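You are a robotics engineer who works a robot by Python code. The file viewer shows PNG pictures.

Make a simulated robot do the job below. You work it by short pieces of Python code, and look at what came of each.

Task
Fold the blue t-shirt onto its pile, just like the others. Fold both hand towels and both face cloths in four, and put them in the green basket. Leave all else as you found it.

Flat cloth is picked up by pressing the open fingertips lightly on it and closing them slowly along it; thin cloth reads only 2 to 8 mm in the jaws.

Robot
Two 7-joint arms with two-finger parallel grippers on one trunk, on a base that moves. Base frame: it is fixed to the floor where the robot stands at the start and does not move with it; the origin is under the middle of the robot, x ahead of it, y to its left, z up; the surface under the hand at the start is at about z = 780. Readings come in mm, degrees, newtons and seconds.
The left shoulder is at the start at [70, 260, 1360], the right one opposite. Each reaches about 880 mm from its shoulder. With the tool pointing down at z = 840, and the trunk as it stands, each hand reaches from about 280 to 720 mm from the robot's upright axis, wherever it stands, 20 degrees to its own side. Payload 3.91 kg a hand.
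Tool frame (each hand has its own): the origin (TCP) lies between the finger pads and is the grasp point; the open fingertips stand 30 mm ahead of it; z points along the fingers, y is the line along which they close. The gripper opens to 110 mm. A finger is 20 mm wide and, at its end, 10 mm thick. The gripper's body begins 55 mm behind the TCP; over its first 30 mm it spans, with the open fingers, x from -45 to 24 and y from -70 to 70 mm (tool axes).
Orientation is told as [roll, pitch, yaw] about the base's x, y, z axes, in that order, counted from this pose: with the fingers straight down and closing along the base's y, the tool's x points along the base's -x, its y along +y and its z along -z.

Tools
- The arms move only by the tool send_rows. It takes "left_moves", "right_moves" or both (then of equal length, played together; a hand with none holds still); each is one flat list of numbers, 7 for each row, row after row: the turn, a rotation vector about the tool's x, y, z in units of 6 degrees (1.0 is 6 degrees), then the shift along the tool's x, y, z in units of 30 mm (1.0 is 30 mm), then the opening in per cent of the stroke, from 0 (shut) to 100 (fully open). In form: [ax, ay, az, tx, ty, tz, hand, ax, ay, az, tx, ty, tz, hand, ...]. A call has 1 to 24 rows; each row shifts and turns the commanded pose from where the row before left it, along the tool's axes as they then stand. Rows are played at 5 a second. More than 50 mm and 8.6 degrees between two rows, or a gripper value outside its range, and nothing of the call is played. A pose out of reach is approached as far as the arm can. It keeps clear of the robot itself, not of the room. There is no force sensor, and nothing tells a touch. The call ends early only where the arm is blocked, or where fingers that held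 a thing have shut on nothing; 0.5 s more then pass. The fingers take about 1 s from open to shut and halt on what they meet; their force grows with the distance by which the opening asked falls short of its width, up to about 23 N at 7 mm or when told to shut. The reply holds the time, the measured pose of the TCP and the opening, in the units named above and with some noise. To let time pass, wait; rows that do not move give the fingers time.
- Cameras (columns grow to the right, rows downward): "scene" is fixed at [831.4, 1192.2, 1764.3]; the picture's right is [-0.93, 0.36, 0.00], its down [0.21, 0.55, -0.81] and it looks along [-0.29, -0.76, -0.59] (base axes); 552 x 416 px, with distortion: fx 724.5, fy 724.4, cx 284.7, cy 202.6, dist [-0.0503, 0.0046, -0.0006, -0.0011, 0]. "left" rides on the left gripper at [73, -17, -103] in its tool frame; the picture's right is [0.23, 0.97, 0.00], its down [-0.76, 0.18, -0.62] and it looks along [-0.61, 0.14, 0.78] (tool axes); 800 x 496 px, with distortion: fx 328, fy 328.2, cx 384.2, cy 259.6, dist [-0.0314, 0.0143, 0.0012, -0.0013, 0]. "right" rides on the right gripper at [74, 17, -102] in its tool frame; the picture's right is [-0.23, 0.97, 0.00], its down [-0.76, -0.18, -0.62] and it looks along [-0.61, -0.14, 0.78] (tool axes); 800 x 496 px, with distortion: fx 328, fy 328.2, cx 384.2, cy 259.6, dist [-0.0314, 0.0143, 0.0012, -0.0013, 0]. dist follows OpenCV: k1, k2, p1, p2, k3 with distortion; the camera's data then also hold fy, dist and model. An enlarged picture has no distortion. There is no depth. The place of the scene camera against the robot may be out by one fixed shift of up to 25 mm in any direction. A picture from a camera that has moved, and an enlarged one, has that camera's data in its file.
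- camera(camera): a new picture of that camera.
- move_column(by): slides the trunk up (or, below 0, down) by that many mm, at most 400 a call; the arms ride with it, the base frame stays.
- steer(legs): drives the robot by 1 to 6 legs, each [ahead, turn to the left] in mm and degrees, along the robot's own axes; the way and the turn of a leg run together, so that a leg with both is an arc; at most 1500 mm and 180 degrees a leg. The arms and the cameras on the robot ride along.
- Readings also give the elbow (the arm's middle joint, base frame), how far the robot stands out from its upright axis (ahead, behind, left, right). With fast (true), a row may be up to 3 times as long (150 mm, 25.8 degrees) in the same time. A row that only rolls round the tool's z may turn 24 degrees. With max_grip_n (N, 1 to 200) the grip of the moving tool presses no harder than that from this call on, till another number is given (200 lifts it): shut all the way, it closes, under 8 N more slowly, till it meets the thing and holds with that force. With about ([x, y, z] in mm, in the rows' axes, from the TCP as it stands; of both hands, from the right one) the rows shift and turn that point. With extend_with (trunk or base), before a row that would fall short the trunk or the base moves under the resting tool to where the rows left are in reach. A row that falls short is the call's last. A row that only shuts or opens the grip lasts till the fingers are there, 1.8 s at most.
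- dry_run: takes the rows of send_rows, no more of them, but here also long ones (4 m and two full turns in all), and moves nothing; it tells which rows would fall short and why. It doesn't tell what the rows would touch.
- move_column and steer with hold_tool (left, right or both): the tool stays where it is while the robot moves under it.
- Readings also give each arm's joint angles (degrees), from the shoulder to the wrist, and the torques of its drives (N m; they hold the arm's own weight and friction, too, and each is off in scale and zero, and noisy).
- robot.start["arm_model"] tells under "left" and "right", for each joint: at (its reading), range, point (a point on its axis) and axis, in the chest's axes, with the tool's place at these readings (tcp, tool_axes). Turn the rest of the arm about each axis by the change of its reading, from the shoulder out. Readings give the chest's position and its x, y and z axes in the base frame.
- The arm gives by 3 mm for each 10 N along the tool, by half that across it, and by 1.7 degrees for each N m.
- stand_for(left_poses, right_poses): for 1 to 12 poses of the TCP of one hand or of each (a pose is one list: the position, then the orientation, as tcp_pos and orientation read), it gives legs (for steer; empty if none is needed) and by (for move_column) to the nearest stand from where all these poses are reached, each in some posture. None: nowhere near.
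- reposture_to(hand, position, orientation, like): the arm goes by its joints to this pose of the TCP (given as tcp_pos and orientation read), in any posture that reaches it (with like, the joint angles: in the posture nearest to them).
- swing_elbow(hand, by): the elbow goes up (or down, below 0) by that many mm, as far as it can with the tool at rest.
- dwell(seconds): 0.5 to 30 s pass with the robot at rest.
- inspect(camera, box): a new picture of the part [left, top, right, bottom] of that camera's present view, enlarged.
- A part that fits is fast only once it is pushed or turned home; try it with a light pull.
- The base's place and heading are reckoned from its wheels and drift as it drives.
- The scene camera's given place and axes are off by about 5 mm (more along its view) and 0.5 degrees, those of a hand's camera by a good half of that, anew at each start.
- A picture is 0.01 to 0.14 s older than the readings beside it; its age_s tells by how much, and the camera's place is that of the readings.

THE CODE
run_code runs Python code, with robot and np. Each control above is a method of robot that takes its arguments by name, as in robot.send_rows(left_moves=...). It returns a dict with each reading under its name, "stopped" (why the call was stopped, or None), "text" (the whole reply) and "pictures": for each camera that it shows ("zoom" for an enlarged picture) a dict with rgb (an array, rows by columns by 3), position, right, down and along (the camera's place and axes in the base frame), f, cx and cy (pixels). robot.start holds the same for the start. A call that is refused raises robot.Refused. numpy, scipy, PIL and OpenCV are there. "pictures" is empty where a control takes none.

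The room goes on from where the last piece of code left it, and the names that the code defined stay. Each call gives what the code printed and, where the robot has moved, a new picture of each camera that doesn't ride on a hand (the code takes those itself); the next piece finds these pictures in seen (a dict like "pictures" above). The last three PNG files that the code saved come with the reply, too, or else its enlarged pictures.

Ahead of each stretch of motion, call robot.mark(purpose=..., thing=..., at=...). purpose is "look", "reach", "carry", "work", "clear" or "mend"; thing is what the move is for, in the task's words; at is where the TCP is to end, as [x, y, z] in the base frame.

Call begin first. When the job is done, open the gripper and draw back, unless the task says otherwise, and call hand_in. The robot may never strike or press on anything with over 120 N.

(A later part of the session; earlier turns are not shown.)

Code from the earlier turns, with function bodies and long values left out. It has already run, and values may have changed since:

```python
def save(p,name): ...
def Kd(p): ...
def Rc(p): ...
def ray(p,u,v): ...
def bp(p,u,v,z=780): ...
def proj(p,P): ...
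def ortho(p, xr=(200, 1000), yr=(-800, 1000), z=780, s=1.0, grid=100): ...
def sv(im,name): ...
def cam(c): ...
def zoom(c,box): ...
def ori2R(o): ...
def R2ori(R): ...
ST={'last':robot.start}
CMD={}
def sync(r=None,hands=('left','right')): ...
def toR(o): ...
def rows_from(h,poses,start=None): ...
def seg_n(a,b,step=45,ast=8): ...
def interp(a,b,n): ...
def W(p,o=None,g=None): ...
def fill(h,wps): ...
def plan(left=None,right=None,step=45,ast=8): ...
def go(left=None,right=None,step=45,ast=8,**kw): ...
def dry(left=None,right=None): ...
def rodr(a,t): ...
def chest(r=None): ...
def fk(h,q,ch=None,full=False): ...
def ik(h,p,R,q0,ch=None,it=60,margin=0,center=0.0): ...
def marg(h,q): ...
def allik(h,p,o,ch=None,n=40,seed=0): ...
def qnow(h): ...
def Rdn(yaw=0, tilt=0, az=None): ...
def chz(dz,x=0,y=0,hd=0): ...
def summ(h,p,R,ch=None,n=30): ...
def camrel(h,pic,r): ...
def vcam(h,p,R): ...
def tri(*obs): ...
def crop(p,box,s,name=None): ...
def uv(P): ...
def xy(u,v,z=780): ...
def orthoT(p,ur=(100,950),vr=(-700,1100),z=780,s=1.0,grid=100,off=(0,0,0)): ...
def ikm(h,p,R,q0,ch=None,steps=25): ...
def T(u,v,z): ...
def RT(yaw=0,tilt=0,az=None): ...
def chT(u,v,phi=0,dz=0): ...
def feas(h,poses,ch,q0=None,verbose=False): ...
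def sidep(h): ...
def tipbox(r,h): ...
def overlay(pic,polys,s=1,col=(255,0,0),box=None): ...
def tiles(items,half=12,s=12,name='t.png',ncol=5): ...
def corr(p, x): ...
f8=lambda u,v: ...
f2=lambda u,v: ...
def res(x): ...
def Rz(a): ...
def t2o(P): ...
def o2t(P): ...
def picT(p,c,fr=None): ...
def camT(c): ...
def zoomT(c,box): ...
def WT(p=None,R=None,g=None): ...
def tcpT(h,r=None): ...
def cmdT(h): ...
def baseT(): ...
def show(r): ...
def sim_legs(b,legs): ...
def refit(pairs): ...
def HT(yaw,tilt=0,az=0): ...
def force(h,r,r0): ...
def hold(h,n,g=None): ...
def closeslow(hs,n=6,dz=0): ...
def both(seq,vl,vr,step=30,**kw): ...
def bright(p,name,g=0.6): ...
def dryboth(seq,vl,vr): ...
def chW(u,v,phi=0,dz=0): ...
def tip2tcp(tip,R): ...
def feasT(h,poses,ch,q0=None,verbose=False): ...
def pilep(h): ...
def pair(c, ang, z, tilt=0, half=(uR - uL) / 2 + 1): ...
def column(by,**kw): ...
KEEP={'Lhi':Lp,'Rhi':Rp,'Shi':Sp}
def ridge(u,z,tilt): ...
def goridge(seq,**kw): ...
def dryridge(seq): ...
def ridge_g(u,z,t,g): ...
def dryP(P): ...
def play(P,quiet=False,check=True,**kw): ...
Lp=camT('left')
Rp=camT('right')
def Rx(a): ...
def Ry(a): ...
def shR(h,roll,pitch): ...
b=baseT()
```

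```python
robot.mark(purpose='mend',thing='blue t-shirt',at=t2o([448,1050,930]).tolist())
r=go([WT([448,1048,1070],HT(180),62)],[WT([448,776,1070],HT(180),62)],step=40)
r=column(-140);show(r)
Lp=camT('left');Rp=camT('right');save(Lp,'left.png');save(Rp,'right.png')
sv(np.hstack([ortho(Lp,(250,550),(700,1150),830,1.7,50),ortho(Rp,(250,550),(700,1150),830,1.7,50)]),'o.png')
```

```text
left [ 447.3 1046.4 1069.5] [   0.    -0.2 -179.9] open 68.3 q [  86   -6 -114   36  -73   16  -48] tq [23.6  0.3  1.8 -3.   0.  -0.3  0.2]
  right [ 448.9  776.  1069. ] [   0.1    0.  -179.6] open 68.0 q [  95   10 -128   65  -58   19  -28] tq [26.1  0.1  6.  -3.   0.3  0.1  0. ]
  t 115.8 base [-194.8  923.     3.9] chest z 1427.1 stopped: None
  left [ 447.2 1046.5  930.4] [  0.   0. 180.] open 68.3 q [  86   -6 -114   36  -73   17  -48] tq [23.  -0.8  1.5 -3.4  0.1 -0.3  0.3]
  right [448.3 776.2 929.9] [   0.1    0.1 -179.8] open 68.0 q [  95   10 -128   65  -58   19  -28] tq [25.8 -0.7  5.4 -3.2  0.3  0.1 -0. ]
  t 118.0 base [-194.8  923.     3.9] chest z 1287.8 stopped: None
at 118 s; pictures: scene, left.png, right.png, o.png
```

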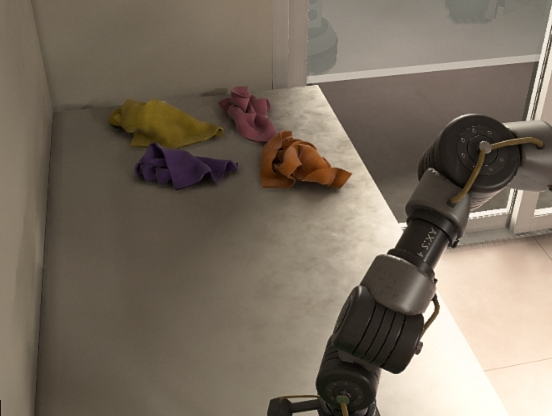

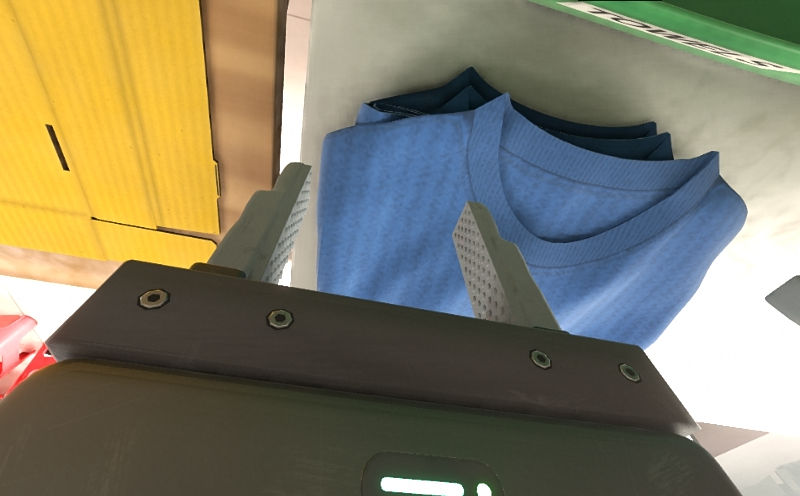

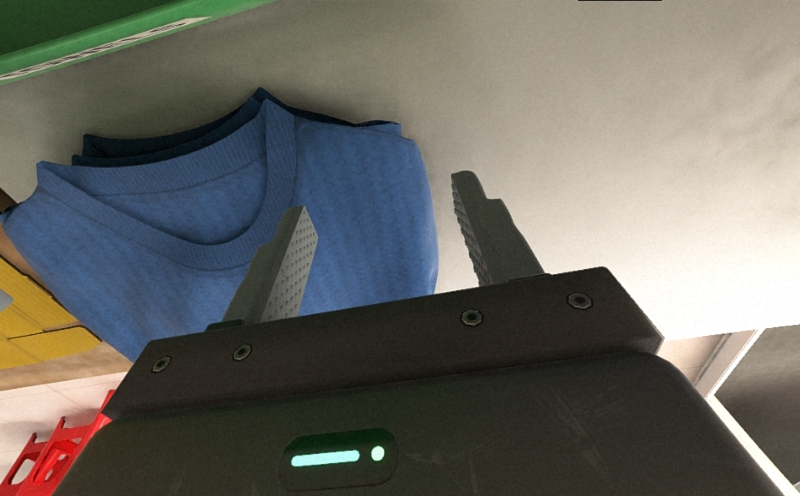

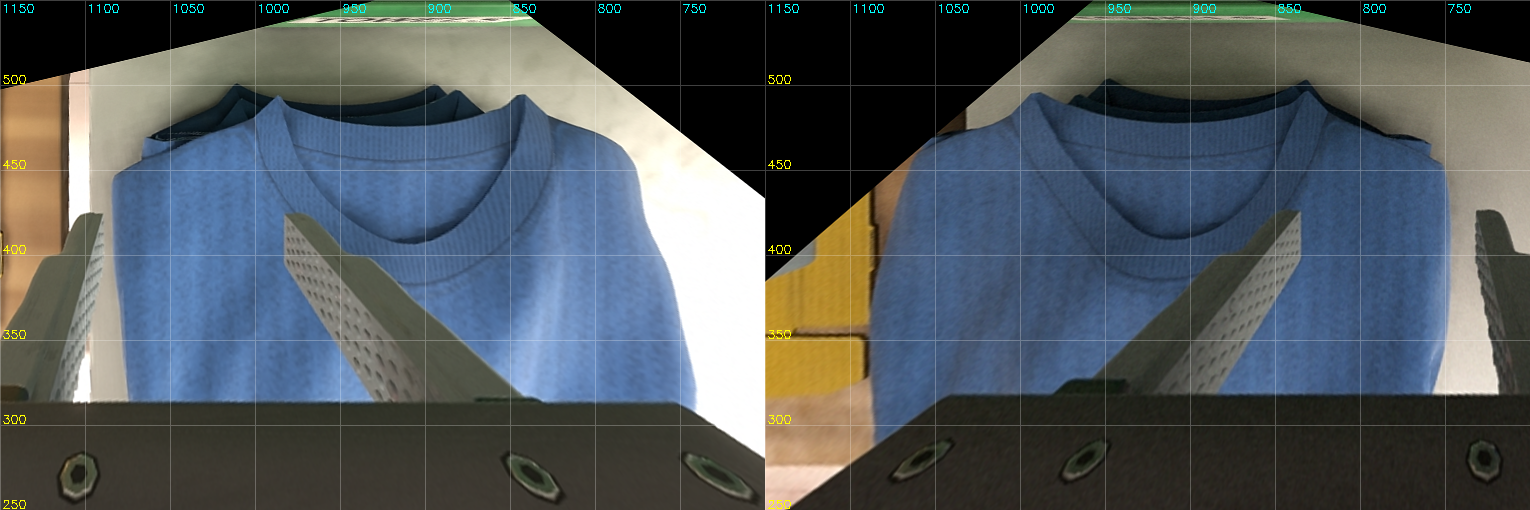

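```python
KEEP['Lsh']=Lp;KEEP['Rsh']=Rp
for nm,a,b_ in (('colL',(508,93),(41,161)),('colR',(718,151),(268,100)),('baseL',(474,110),(30,196)),('baseR',(720,174),(294,115)),('pile0 L',(471,67),(86,134)),('pile0 R',(654,122),(260,87)),('pile1 L',(470,85),(73,155)),('neck',(560,242),(213,244))):
    print(nm,tri((Lp,*a),(Rp,*b_)))
La,Ra=KEEP['Lpile'],KEEP['Rpile']
print('shL',tri((Lp,326,134),(La,240,141)),'hemL',tri((Lp,361,104),(La,206,125)))
print('shR',tri((Rp,414,139),(Ra,250,113)),'hemR',tri((Rp,399,124),(Ra,244,122)))
bright(zoomT('left',[300,60,520,200]),'z1.png',.8);bright(zoomT('right',[250,70,470,210]),'z2.png',.8)
```

```text
colL (array([494.7, 986.5, 832.2]), [1.0, 1.0])
colR (array([494. , 832.8, 821.9]), [0.2, 0.2])
baseL (array([ 480.5, 1003.9,  840.7]), [1.7, 1.7])
baseR (array([482.1, 820.4, 823.9]), [0.8, 0.8])
pile0 L (array([497. , 997.5, 776.8]), [0.8, 0.8])
pile0 R (array([496.5, 850.5, 778.3]), [0.8, 0.8])
pile1 L (array([488.7, 999.4, 797.4]), [0.5, 0.5])
neck (array([414.5, 908.5, 840. ]), [0.9, 0.9])
shL (array([ 440.3, 1082.4,  808.6]), [2.7, 2.7]) hemL (array([ 467.5, 1064.4,  825.6]), [1.0, 1.0])
shR (array([445.2, 752.6, 805.3]), [1.7, 1.7]) hemR (array([456.7, 760.4, 802.5]), [1.3, 1.3])
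at 118 s; pictures: z1.png, z2.png
```

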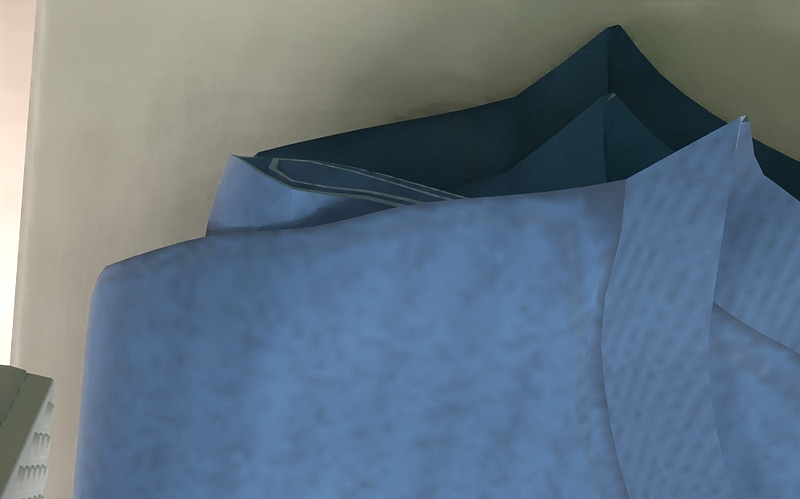

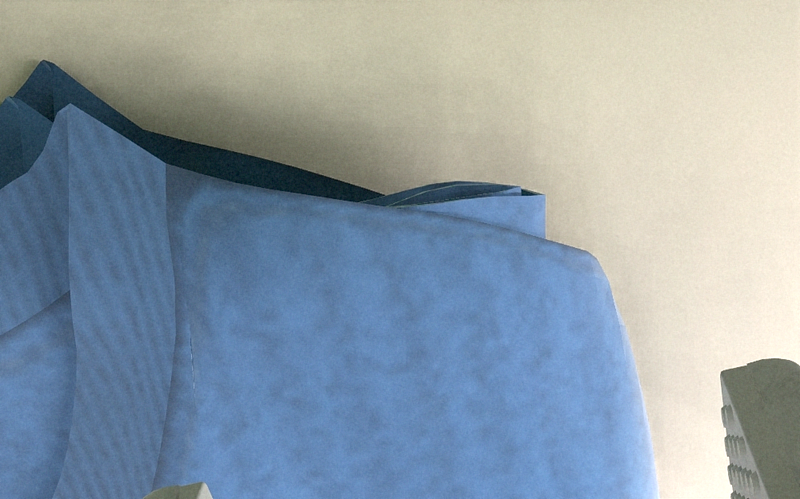

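```python
def shR(h,roll,pitch=0,yaw=0):
    s=1 if h=='left' else -1
    return Ry(-pitch)@Rz(s*yaw)@Rx(-s*roll)@HT(180)
def shW(h,tip,roll,pitch=0,yaw=0,g=None):
    R=shR(h,roll,pitch,yaw);return WT(tip2tcp(tip,R),R,g)
robot.mark(purpose='mend',thing='blue t-shirt',at=t2o([448,1050,854]).tolist())
r=go([shW('left',[448,1047,860],8,0,12,57),shW('left',[448,1047,824],8,0,12)],[shW('right',[448,778,846],8,0,12,57),shW('right',[448,778,810],8,0,12)],step=[25,12])
Lp=camT('left');Rp=camT('right');bright(zoomT('left',[220,60,540,260]),'z1.png',.8);bright(zoomT('right',[230,60,550,260]),'z2.png',.8)
```

```text
left [ 447.  1051.8  853.3] [   8.2    0.1 -168.3] open 62.2 q [  77   -3 -110   31  -63   15  -42] tq [23.1 -1.4  1.6 -2.6  0.3 -0.2  0.2]
  right [447.5 773.8 848.6] [ -9.6   0.1 168.1] open 61.9 q [  84   15 -123   60  -48   15  -22] tq [15.4 -1.1  2.3 -1.2  0.1 -0.3  0.1]
  t 120.3 base [-194.8  923.     3.9] chest z 1287.8 stopped: None
  err right [ 0.4 -0.2  8.9]
at 121 s; pictures: scene, z1.png, z2.png
```

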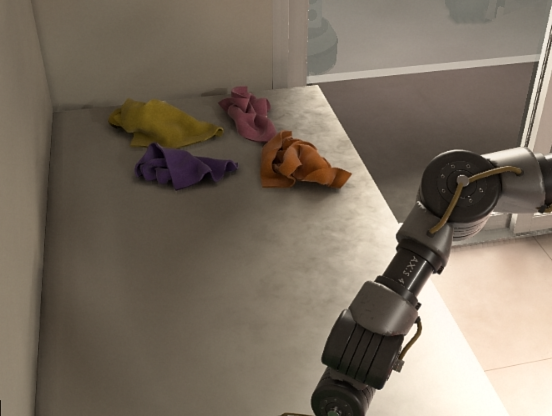

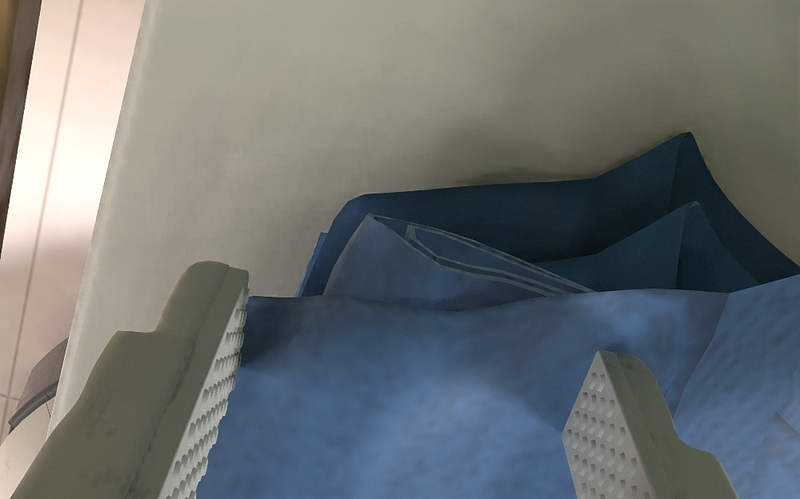

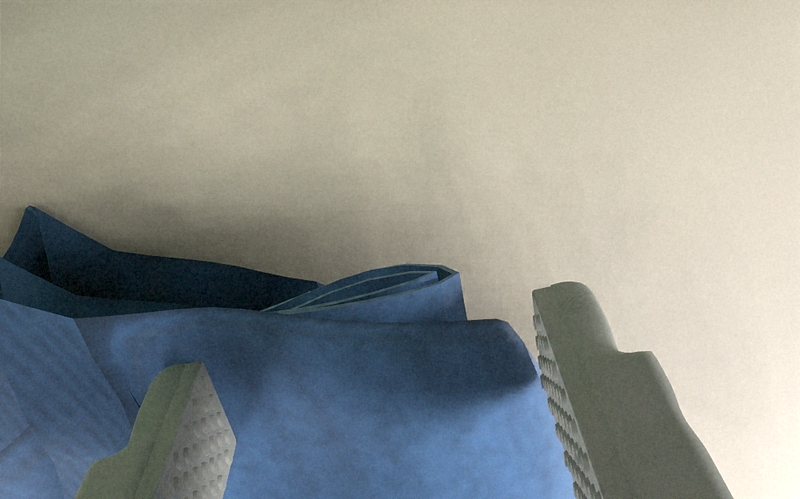

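```python
def shP(h,u,v,zin,w,roll,yaw=12):
    # inner fingertip at height zin, opening w mm
    R=shR(h,roll,0,yaw);tip=np.array([u,v,zin-(w/2)*np.sin(np.radians(roll))])
    p,R2,_=WT(tip2tcp(tip,R),R);return [p,R2,w/1.1]
robot.mark(purpose='mend',thing='blue t-shirt',at=t2o([448,1052,856]).tolist())
P={'left':[shP('left',447,1047,827,w,8) for w in (62,62,54,46,38,30)],'right':[shP('right',447,778,823,w,r_) for w,r_ in ((62,12),(62,16),(54,16),(46,16),(38,16),(30,16))]}
r=play(P)
bright(zoomT('left',[220,60,540,260]),'z1.png',.8);bright(zoomT('right',[230,60,550,260]),'z2.png',.8)
```

```text
left [ 447.9 1051.4  854.1] [   8.3    0.3 -168.2] open 28.9 q [  77   -2 -109   33  -63   13  -42] tq [21.4 -0.3  1.4 -2.7 -0.1 -0.2  0.2]
  right [445.5 772.4 849.6] [-17.   -0.3 168.1] open 31.3 q [  82   21 -119   65  -42   14  -24] tq [21.6  1.6  4.  -2.9 -0.6 -0.2  0. ]
  t 122.2 base [-194.8  923.     3.9] chest z 1287.7 stopped: None
  err right [0.6 2.4 1.9]
at 123 s; pictures: scene, z1.png, z2.png
```

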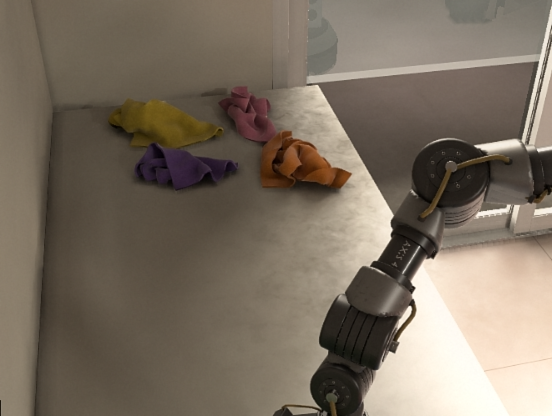

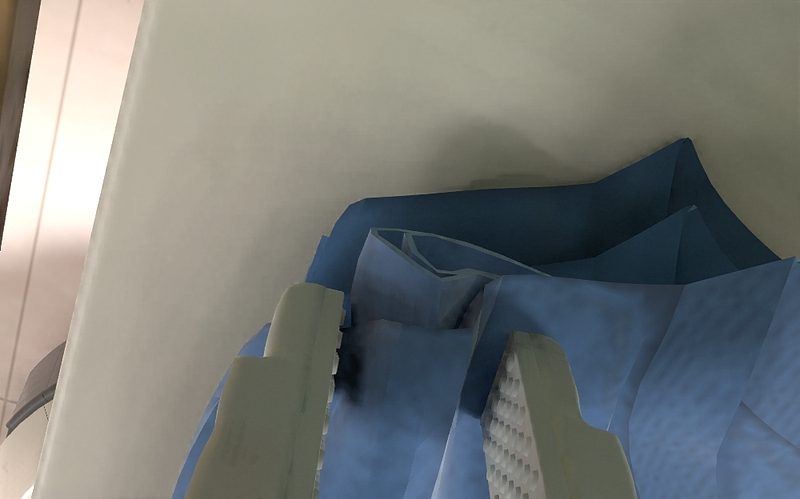

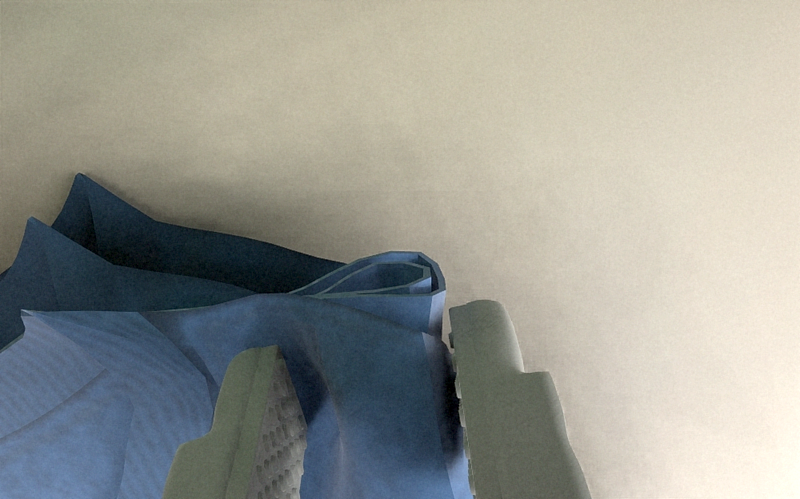

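```python
P={'left':[shP('left',447,1047,z,w,8) for w,z in ((22,827),(14,827.5),(7,828),(0,828),(0,828))],'right':[shP('right',447,778,z,w,16) for w,z in ((22,824),(14,824),(7,824),(0,824),(0,824))]}
r=play(P)
bright(zoomT('left',[220,60,540,260]),'z1.png',.8);bright(zoomT('right',[230,60,550,260]),'z2.png',.8)
```

```text
left [ 447.3 1049.7  856.7] [   8.2    0.4 -168.2] open 7.8 q [  78   -2 -108   34  -63   13  -41] tq [22.7  2.6  0.9 -3.6 -0.5 -0.8  0.3]
  right [445.7 771.7 853.6] [-17.   0. 168.] open 8.2 q [  83   21 -119   66  -43   14  -24] tq [22.4  2.4  4.3 -2.5 -0.3 -0.3 -0.1]
  t 129.4 base [-194.8  923.     3.9] chest z 1287.8 stopped: None
at 131 s; pictures: scene, z1.png, z2.png
```

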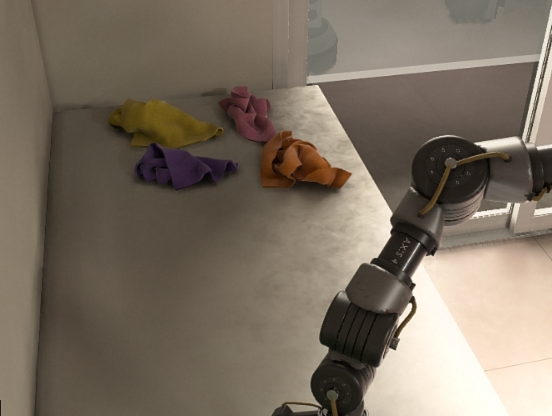

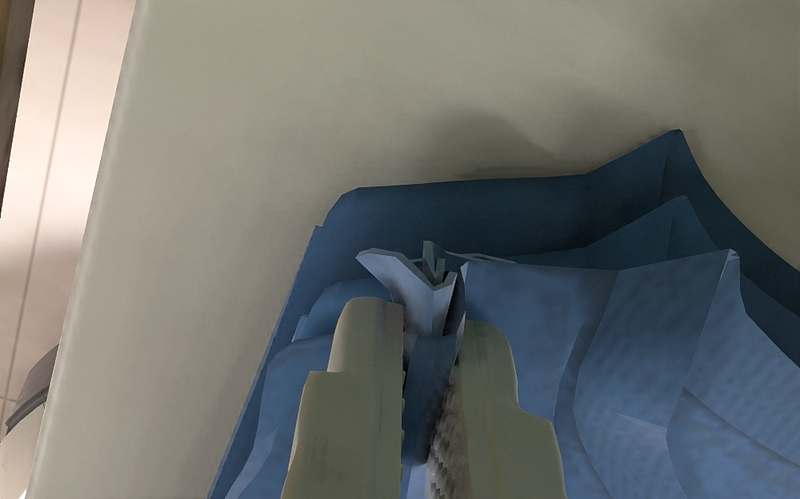

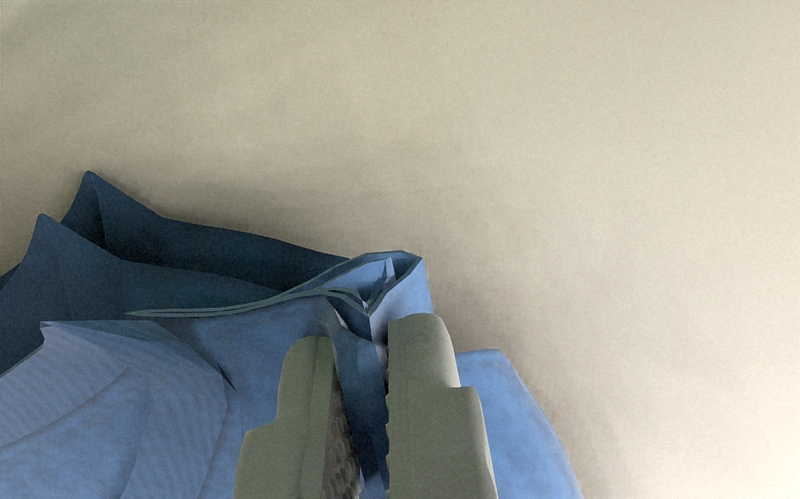

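```python
robot.mark(purpose='mend',thing='blue t-shirt',at=t2o([200,1040,950]).tolist())
r=go([shW('left',[447,1047,831],8,0,12,25),shW('left',[445,1047,865],8,0,10,36),WT([330,1042,960],HT(-135),42)],
     [shW('right',[447,778,828],16,0,12,25),shW('right',[445,776,862],14,0,10,36),WT([330,800,960],HT(135),42)],step=[5,17,35])
Lp=camT('left');Rp=camT('right');save(Lp,'left.png');save(Rp,'right.png')
sv(np.hstack([ortho(Lp,(50,550),(700,1150),830,1.5,50),ortho(Rp,(50,550),(700,1150),830,1.5,50)]),'o.png')
```

```text
left [ 330.3 1042.1  958.7] [   0.2    0.2 -135.1] open 46.6 q [  92   10 -108   88  -73    2   30] tq [20.9  0.9  4.4 -1.6 -0.1 -0.2  0.2]
  right [330.6 799.4 959.5] [ -0.2  -0.3 135.1] open 44.9 q [  95   20 -111   99  -69    1   37] tq [22.2 -1.   7.6 -1.2  0.2  0.1 -0. ]
  t 134.3 base [-194.8  923.     3.9] chest z 1288.5 stopped: None
at 134 s; pictures: scene, left.png, right.png, o.png
```

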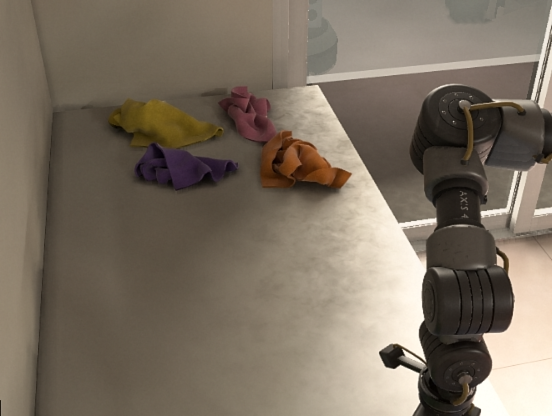

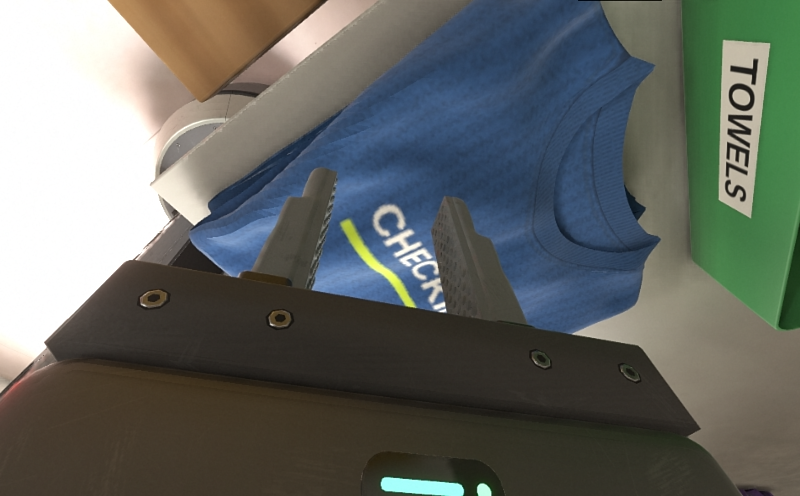

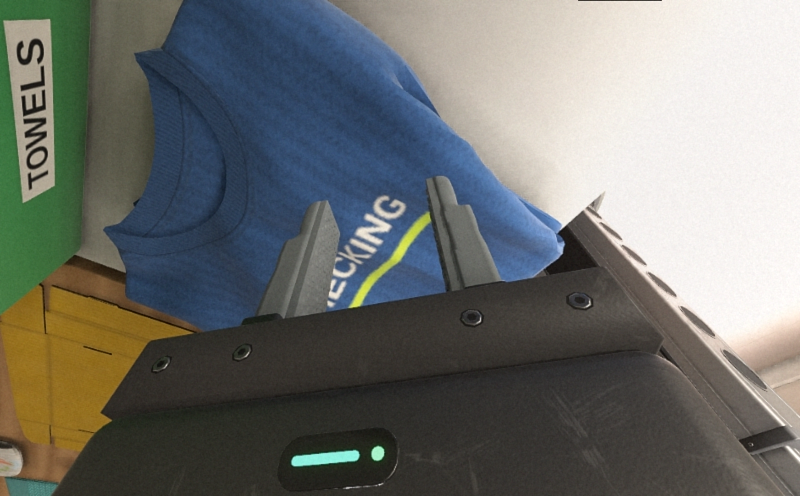

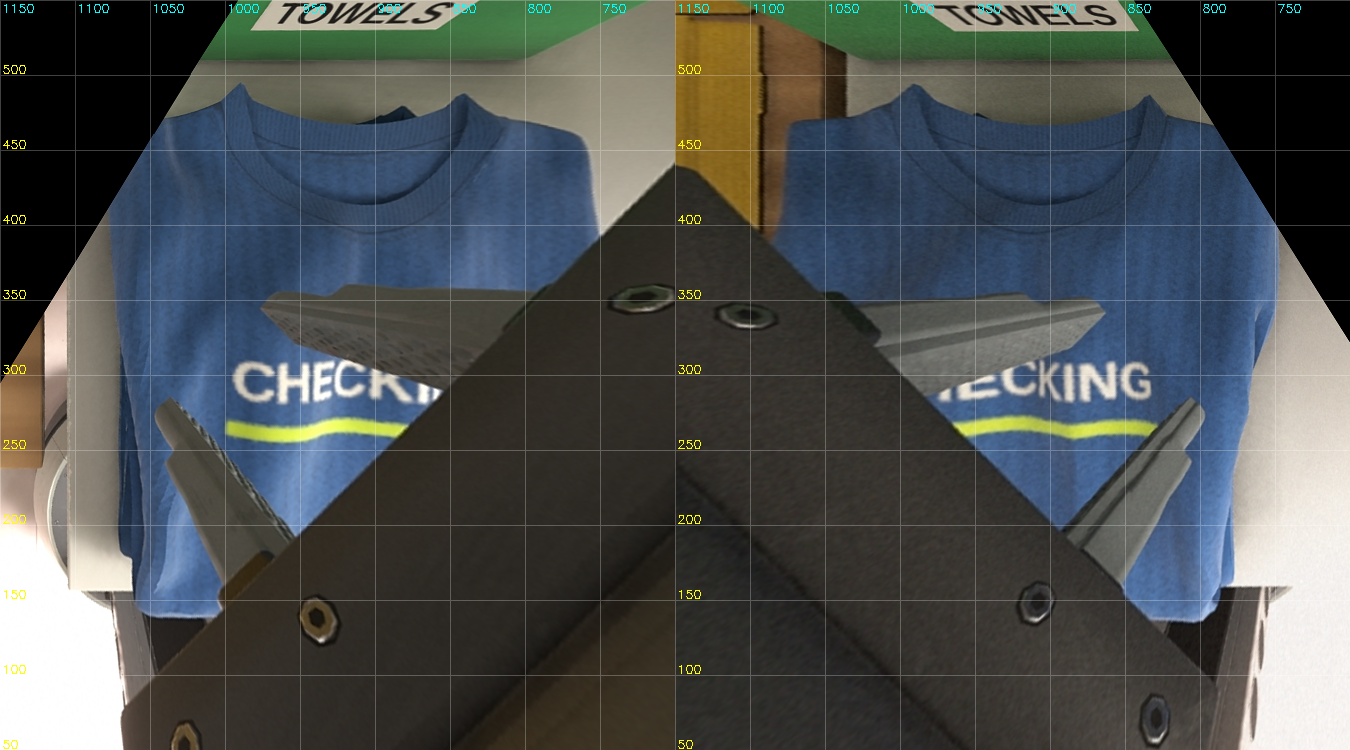

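```python
def sideR(h,dip,flip,camfar=True,fw=0):
    # tool points inward, `dip` below level; flip: turn about +v with the cloth; fw: yaw of the fingers away from the robot
    s=1 if h=='left' else -1
    R=Ry(flip)@Rx(-s*90)@HT(180 if camfar else 0)
    return Rz(s*fw)@Rx(s*dip)@R
print(sideR('left',30,0)[:,2],sideR('left',30,0)[:,0],sideR('right',30,180)[:,2],sideR('right',30,180)[:,0])
def zipp(h):
    s=1 if h=='left' else -1
    return [(tip2tcp([u,922+s*118,z],HT(-s*90,t)),HT(-s*90,t)) for u,z,t in ((157,829,45),(110,1000,20),(45,1160,0),(60,850,0),(390,835,0))]
def flipp(h,camfar,fw):
    s=1 if h=='left' else -1
    return [(tip2tcp([u,922+s*112,z],sideR(h,d,f,camfar,fw)),sideR(h,d,f,camfar,fw)) for u,z,d,f in ((100,822,30,0),(105,1000,15,45),(120,1140,10,90),(290,990,15,125),(445,828,25,170))]
for ub in (-285,-230):
  for dz in (70,0,-70,-140):
    ch=chW(ub,922,0,dz)
    print(ub,dz,'zip',[feasT(h,zipp(h),ch,q0=[75,20,-115,90,-60,-10,60]) for h in ('left','right')])
for camfar in (True,False):
  for ub,dz in ((-285,-70),(-200,-70),(-200,-140)):
    ch=chW(ub,922,0,dz)
    print(camfar,ub,dz,'flip',[feasT(h,flipp(h,camfar,0),ch,q0=[45,40,-80,90,-40,-10,0 if camfar else 130]) for h in ('left','right')])
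```

```text
[ 0.  -0.9 -0.5] [ 1. -0.  0.] [-0.   0.9 -0.5] [-1. -0.  0.]
-285 70 zip [[18, 6, 3, 25, -140], [18, 6, 3, 25, -72]]
-285 0 zip [[25, 8, 3, 23, -2], [25, 8, 3, 23, -2]]
-285 -70 zip [[23, 3, 5, 21, 17], [23, 3, 5, 21, 17]]
-285 -140 zip [[14, 1, 11, 13, 14], [14, 0, 11, 12, 14]]
-230 70 zip [[9, 4, -18, 16, 16], [9, 4, -18, 16, 16]]
-230 0 zip [[21, -6, -21, 3, 19], [21, -6, -21, 3, 19]]
-230 -70 zip [[14, -20, -10, 12, 23], [14, -20, -11, 12, 23]]
-230 -140 zip [[7, -28, 2, 3, 22], [7, -28, 2, 3, 22]]
True -285 -70 flip [[41, 24, 16, 61, -136], [42, 24, 16, 61, -152]]
True -200 -70 flip [[30, 11, 1, 44, 22], [30, 11, 1, 44, 22]]
True -200 -140 flip [[18, 3, -12, 37, 44], [18, 3, -12, 37, 44]]
False -285 -70 flip [[42, -8, 16, 61, -314], [42, -8, 16, 61, -146]]
False -200 -70 flip [[30, -17, 1, 44, 23], [30, -17, 1, 44, 23]]
False -200 -140 flip [[18, -34, -12, 37, 45], [18, -34, -12, 37, 45]]
at 134 s; pictures: none, as the robot has not moved
```

```python
def steer(legs,**kw):
    r=robot.steer(legs=legs,**kw);ST['last']=r;sync(r);show(r);return r
robot.mark(purpose='mend',thing='blue t-shirt',at=t2o([115,1040,900]).tolist())
steer([[-100,-3.9]])
def nose(u,z,t,g=None,vl=1041,vr=808):
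    RL,RR=HT(-90,t),HT(90,t)
    return WT(tip2tcp([u,vl,z],RL),RL,g),WT(tip2tcp([u,vr,z],RR),RR,g)
def go2(w,**kw): return go([a for a,b in w],[b for a,b in w],**kw)
def dry2(w): return dry([a for a,b in w],[b for a,b in w])
r=go2([nose(140,875,45,40)],step=35)
Lp=camT('left');Rp=camT('right');save(Lp,'left.png');save(Rp,'right.png')
sv(np.hstack([ortho(Lp,(50,350),(700,1150),830,1.5,50),ortho(Rp,(50,350),(700,1150),830,1.5,50)]),'o.png')
```

```text
left [ 241.3 1001.8  957.2] [   0.2    0.1 -139.1] open 46.6 q [  92   10 -108   88  -73    2   30] tq [20.7  0.5  4.4 -1.8 -0.1 -0.1  0.2]
  right [224.5 759.6 958.1] [ -0.1  -0.4 131. ] open 44.9 q [  95   20 -111   99  -69    1   37] tq [23.  -0.6  7.3 -1.3  0.1  0.3 -0.1]
  t 136.1 base [-288.1  919.8   -0.2] chest z 1288.4 stopped: None
Traceback (most recent call last):
  File "code65", line 11, in <module>
    r=go2([nose(140,875,45,40)],step=35)
  File "code65", line 9, in go2
    def go2(w,**kw): return go([a for a,b in w],[b for a,b in w],**kw)
                            ~~^^^^^^^^^^^^^^^^^^^^^^^^^^^^^^^^^^^^^^^^
  File "code4", line 67, in go
    def go(left=None,right=None,step=45,ast=8,**kw): return play(plan(left,right,step,ast),**kw)
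                                                            ~~~~^^^^^^^^^^^^^^^^^^^^^^^^^^^^^^^^
  File "code55", line 11, in play
    if not ok: raise RuntimeError('not played: '+t)
               ^^^^^^^^^^^^^^^^^^^^^^^^^^^^^^^^^^^^
RuntimeError: not played: left hand would fall short: row 9 (row 9: joint 3, 5 at its end (1 is at the shoulder); short by 16.0 mm and 7.0 degrees; another posture of the arm reaches the last pose; with extend_with the robot looks for a place from which the rows are in reach)
right hand would fall short: row 9 (row 9: joint 3, 5 at its end (1 is at the shoulder); short by 14.0 mm and 6.0 degrees; another posture of the arm reaches the last pose; with extend_with the robot looks for a place from which the rows are in reach)
at 136 s; pictures: scene
```

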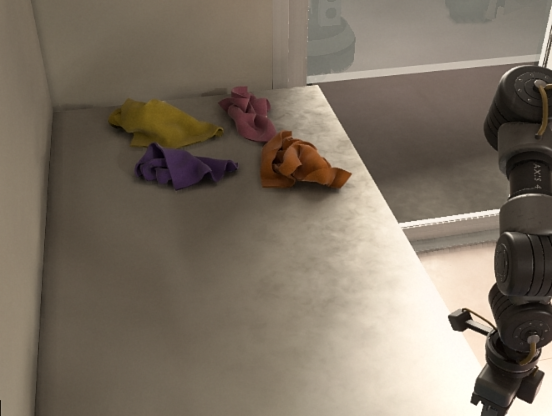

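```python
for t in (42,38,34,30):
    w=[nose(145,870,t),nose(157,835,t),nose(140,900,t-10),nose(110,1000,10),nose(50,1100,0),nose(45,1160,0)]
    print(t,end=' ');dry2(w)
```

```text
42 left hand would fall short: row 1, 2 (row 1: joint 3, 5 at its end (1 is at the shoulder); short by 8.0 mm and 4.0 degrees; another posture of the arm reaches the last pose; with extend_with the robot looks for a place from which the rows are in reach)
right hand would fall short: row 1 (row 1: joint 3, 5 at its end (1 is at the shoulder); short by 6.0 mm and 2.0 degrees; another posture of the arm reaches the last pose; with extend_with the robot looks for a place from which the rows are in reach)
38 every row is in reach
34 every row is in reach
30 every row is in reach
at 136 s; pictures: scene
```

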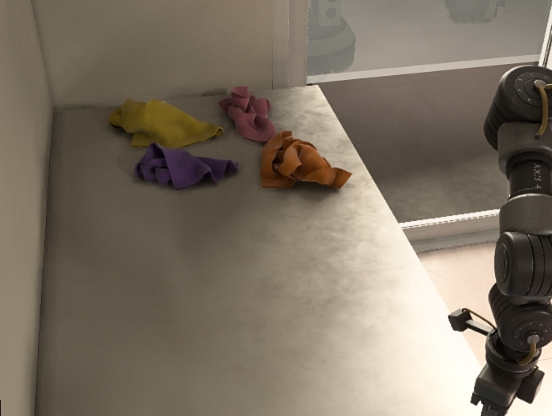

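```python
r=go2([nose(142,872,36,42)],step=35)
Lp=camT('left');Rp=camT('right');save(Lp,'left.png');save(Rp,'right.png')
sv(np.hstack([ortho(Lp,(50,350),(700,1150),828,1.5,50),ortho(Rp,(50,350),(700,1150),828,1.5,50)]),'o.png')
```

```text
left [ 122.  1040.8  897.6] [ 36.3   0.  -90.1] open 46.6 q [  89  -10 -140  128  -84  -54  152] tq [15.8  0.5  1.6  0.8 -1.  -0.3  0.2]
  right [122.4 807.5 897.2] [-36.    0.   90.1] open 44.9 q [  89  -10 -138  126  -83  -52  149] tq [17.6  0.   4.1  1.1 -0.8 -0.1 -0.1]
  t 138.6 base [-288.1  919.8   -0.2] chest z 1288.7 stopped: None
  err left [-2.4  0.2  1.3]
at 139 s; pictures: scene, left.png, right.png, o.png
```

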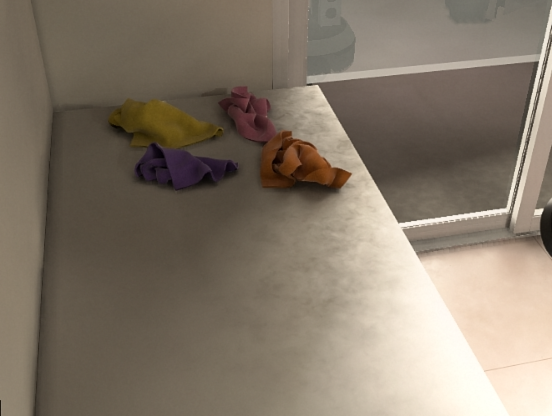

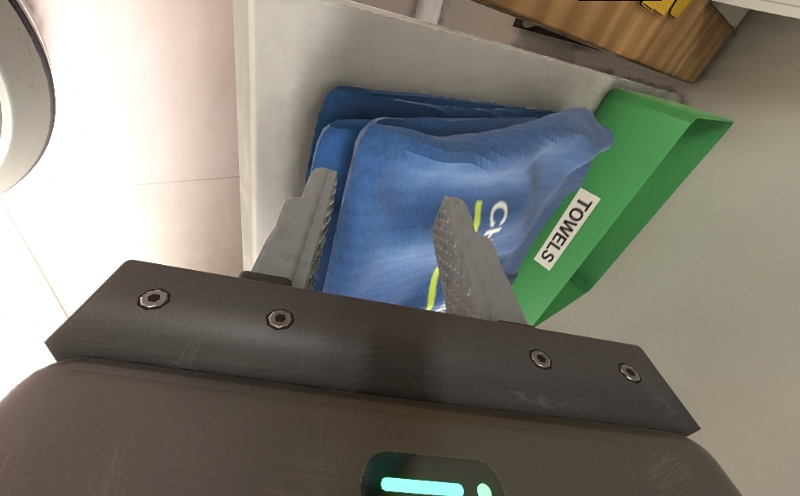

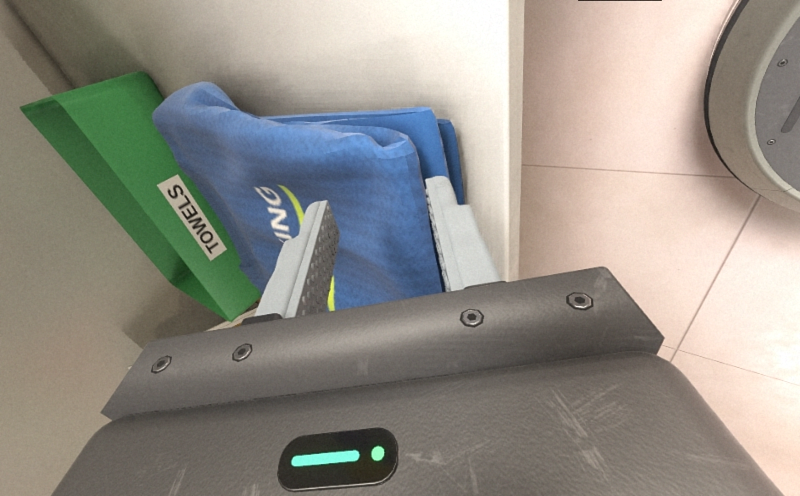

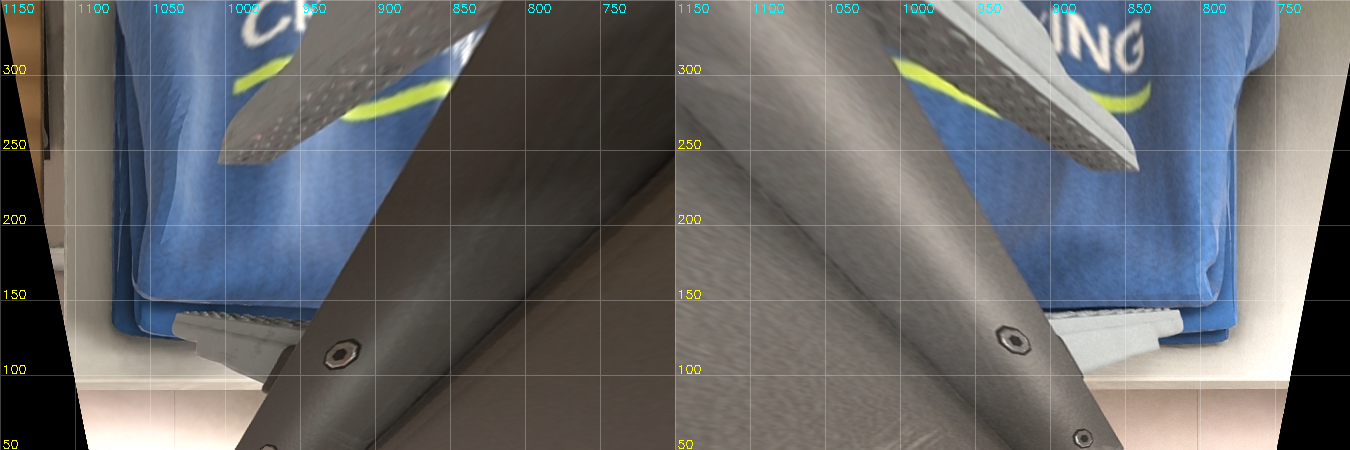

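```python
print('table edge',bp(Lp,237,100,780),bp(Rp,524,100,780))
def noseLow(u,z,t,w,**k):
    a=np.radians(t);return nose(u+w/2*np.cos(a),z+w/2*np.sin(a),t,w/1.1,**k)
robot.mark(purpose='mend',thing='blue t-shirt',at=t2o([142,1041,853]).tolist())
r=go2([noseLow(140,826,36,46),noseLow(149,823.5,36,44)],step=[15,6],quiet=True)
bright(zoomT('right',[250,80,530,260]),'z0.png',.9)
r=go2([noseLow(152,823.5,36,34),noseLow(154,823.5,36,24),noseLow(156,823.5,36,14),noseLow(159,825.5,36,6),noseLow(160,827,36,0),noseLow(160,827,36,0)],step=20)
bright(zoomT('left',[250,80,530,260]),'z1.png',.9);bright(zoomT('right',[250,80,530,260]),'z2.png',.9)
```

```text
table edge [ 104.5 1051.9  780. ] [104.7 788.6 780. ]
  left [ 140.3 1040.8  852.7] [ 36.3   0.1 -90. ] open 8.2 q [  85   -5 -141  118  -72  -57  134] tq [14.9 -1.2  1.8  0.9 -0.6 -0.2  0.2]
  right [140.7 807.8 852.3] [-36.1   0.   90.1] open 8.5 q [  84   -6 -140  117  -72  -56  132] tq [16.7 -1.8  3.9  1.4 -0.3  0.2 -0. ]
  t 142.3 base [-288.1  919.8   -0.2] chest z 1288.2 stopped: None
at 144 s; pictures: scene, z0.png, z1.png, z2.png
```

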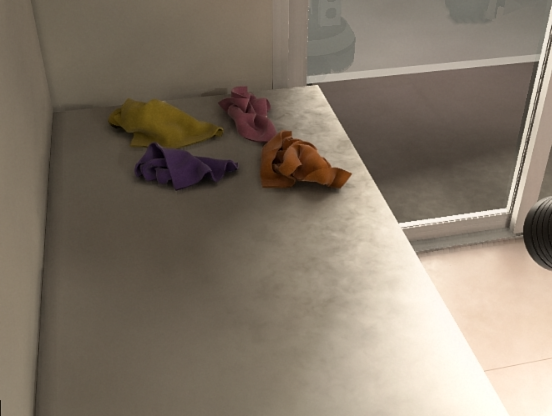

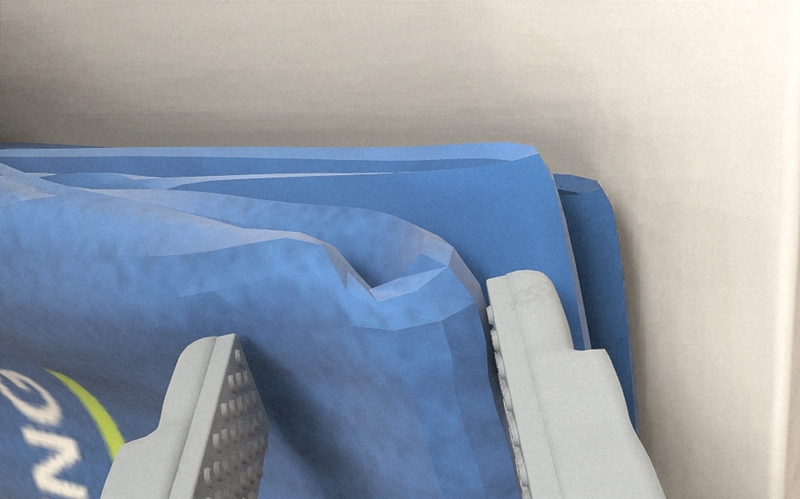

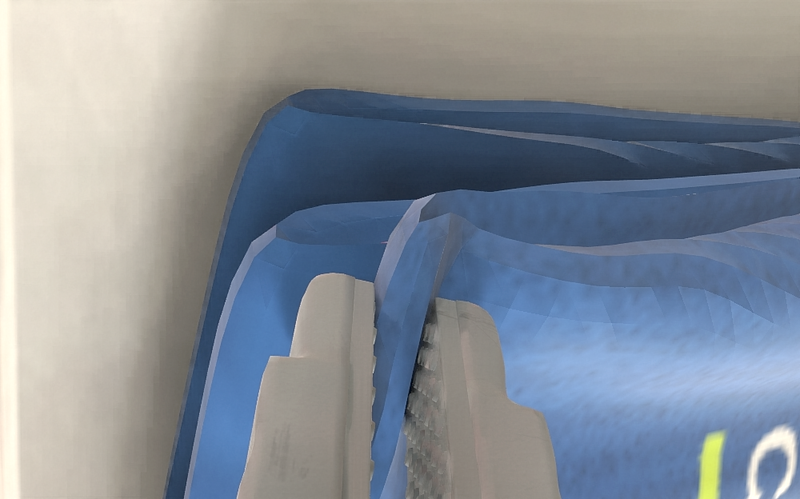

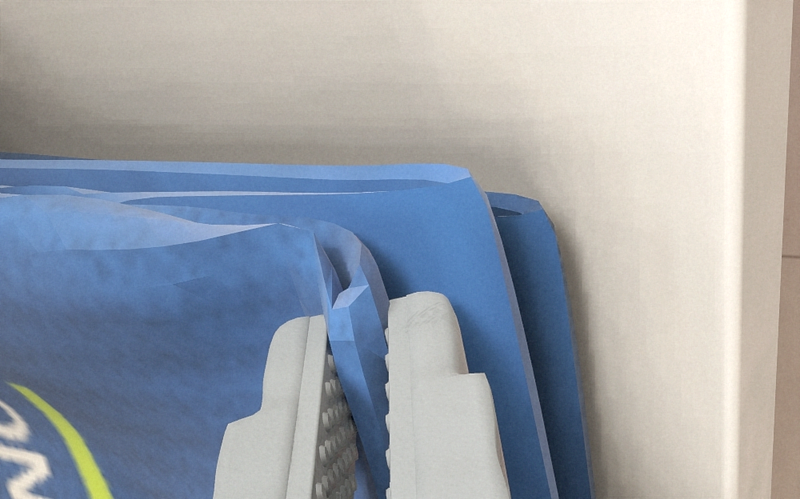

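```python
robot.mark(purpose='mend',thing='blue t-shirt',at=t2o([45,1041,1195]).tolist())
w=[nose(158,900,26,vl=1042,vr=806),nose(150,1030,10,vl=1042,vr=806),nose(135,1160,0,vl=1042,vr=806),nose(50,1170,0,vl=1040,vr=804)]
r=go2(w,step=[22,26,24,17])
Lp=camT('left');Rp=camT('right');save(Lp,'left.png');save(Rp,'right.png')
```

```text
left [  46.2 1040.3 1200.8] [  0.2   0.3 -90.1] open 7.1 q [ 135   20 -103  137  -60   31  122] tq [13.2  1.4  2.4 -5.4 -0.1 -0.1  0.2]
  right [  46.9  803.5 1200.4] [-0.1 -0.1 90.1] open 7.5 q [ 134   18 -101  136  -61   31  121] tq [14.5  0.8  5.2 -4.7  0.1  0.3 -0. ]
  t 149.7 base [-288.2  919.8   -0.2] chest z 1287.9 stopped: None
  err left [-3.8  0.9  0.8]
  err right [-3.1 -0.   0.4]
at 151 s; pictures: scene, left.png, right.png
```

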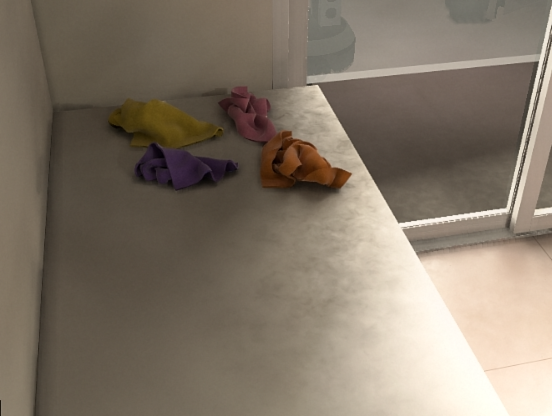

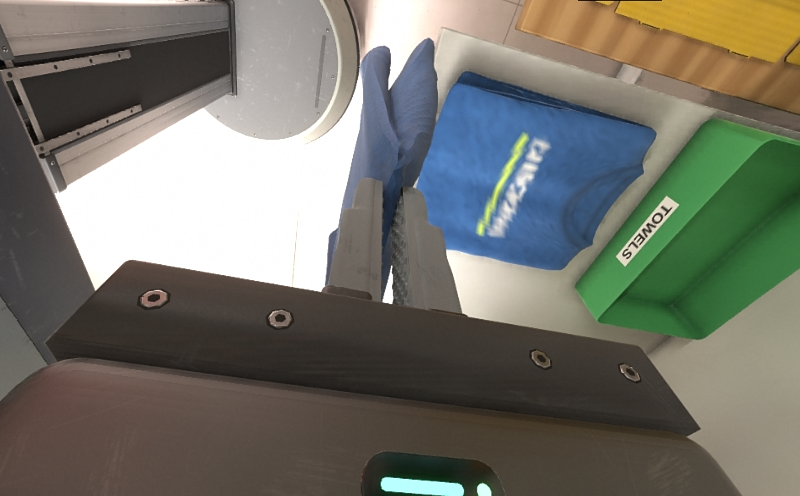

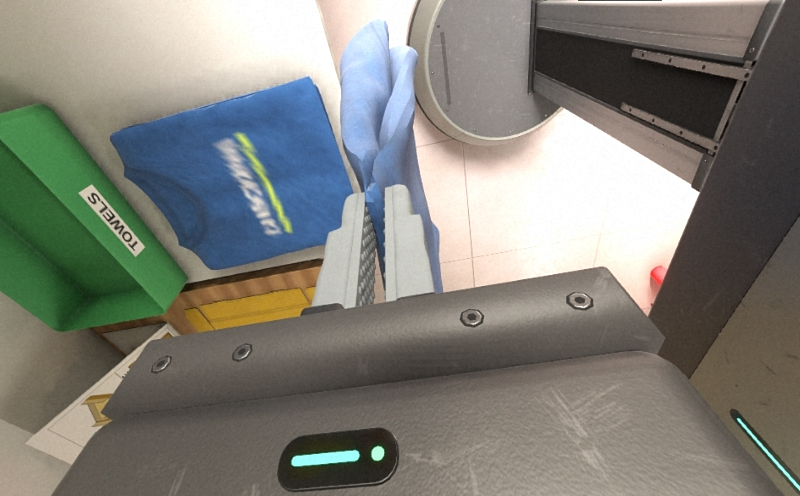

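```python
print('shL',bp(Lp,432,39,865),'shR',bp(Rp,383,20,865),'hemL',bp(Lp,385,46,860),'hemR',bp(Rp,410,46,860))
print('line',tri((Lp,527,134),(Rp,288,233)),tri((Lp,480,234),(Rp,238,134)),'tab',bp(Lp,442,27,780))
bright(zoomT('left',[300,20,520,200]),'z1.png',1);bright(zoomT('right',[280,0,500,200]),'z2.png',1)
sv(np.hstack([ortho(Lp,(50,650),(700,1150),812,1.2,50),ortho(Rp,(50,650),(700,1150),812,1.2,50)]),'o.png')
```

```text
shL [  88.7 1091.1  865. ] shR [ 31.1 743.8 865. ] hemL [  39.2 1071.9  860. ] hemR [  6.4 774.8 860. ]
line (array([ 267.6, 1010.9,  816.7]), [0.6, 0.6]) (array([270.6, 830.8, 815.7]), [0.3, 0.3]) tab [ 108.8 1103.5  780. ]
at 152 s; pictures: z1.png, z2.png, o.png
```

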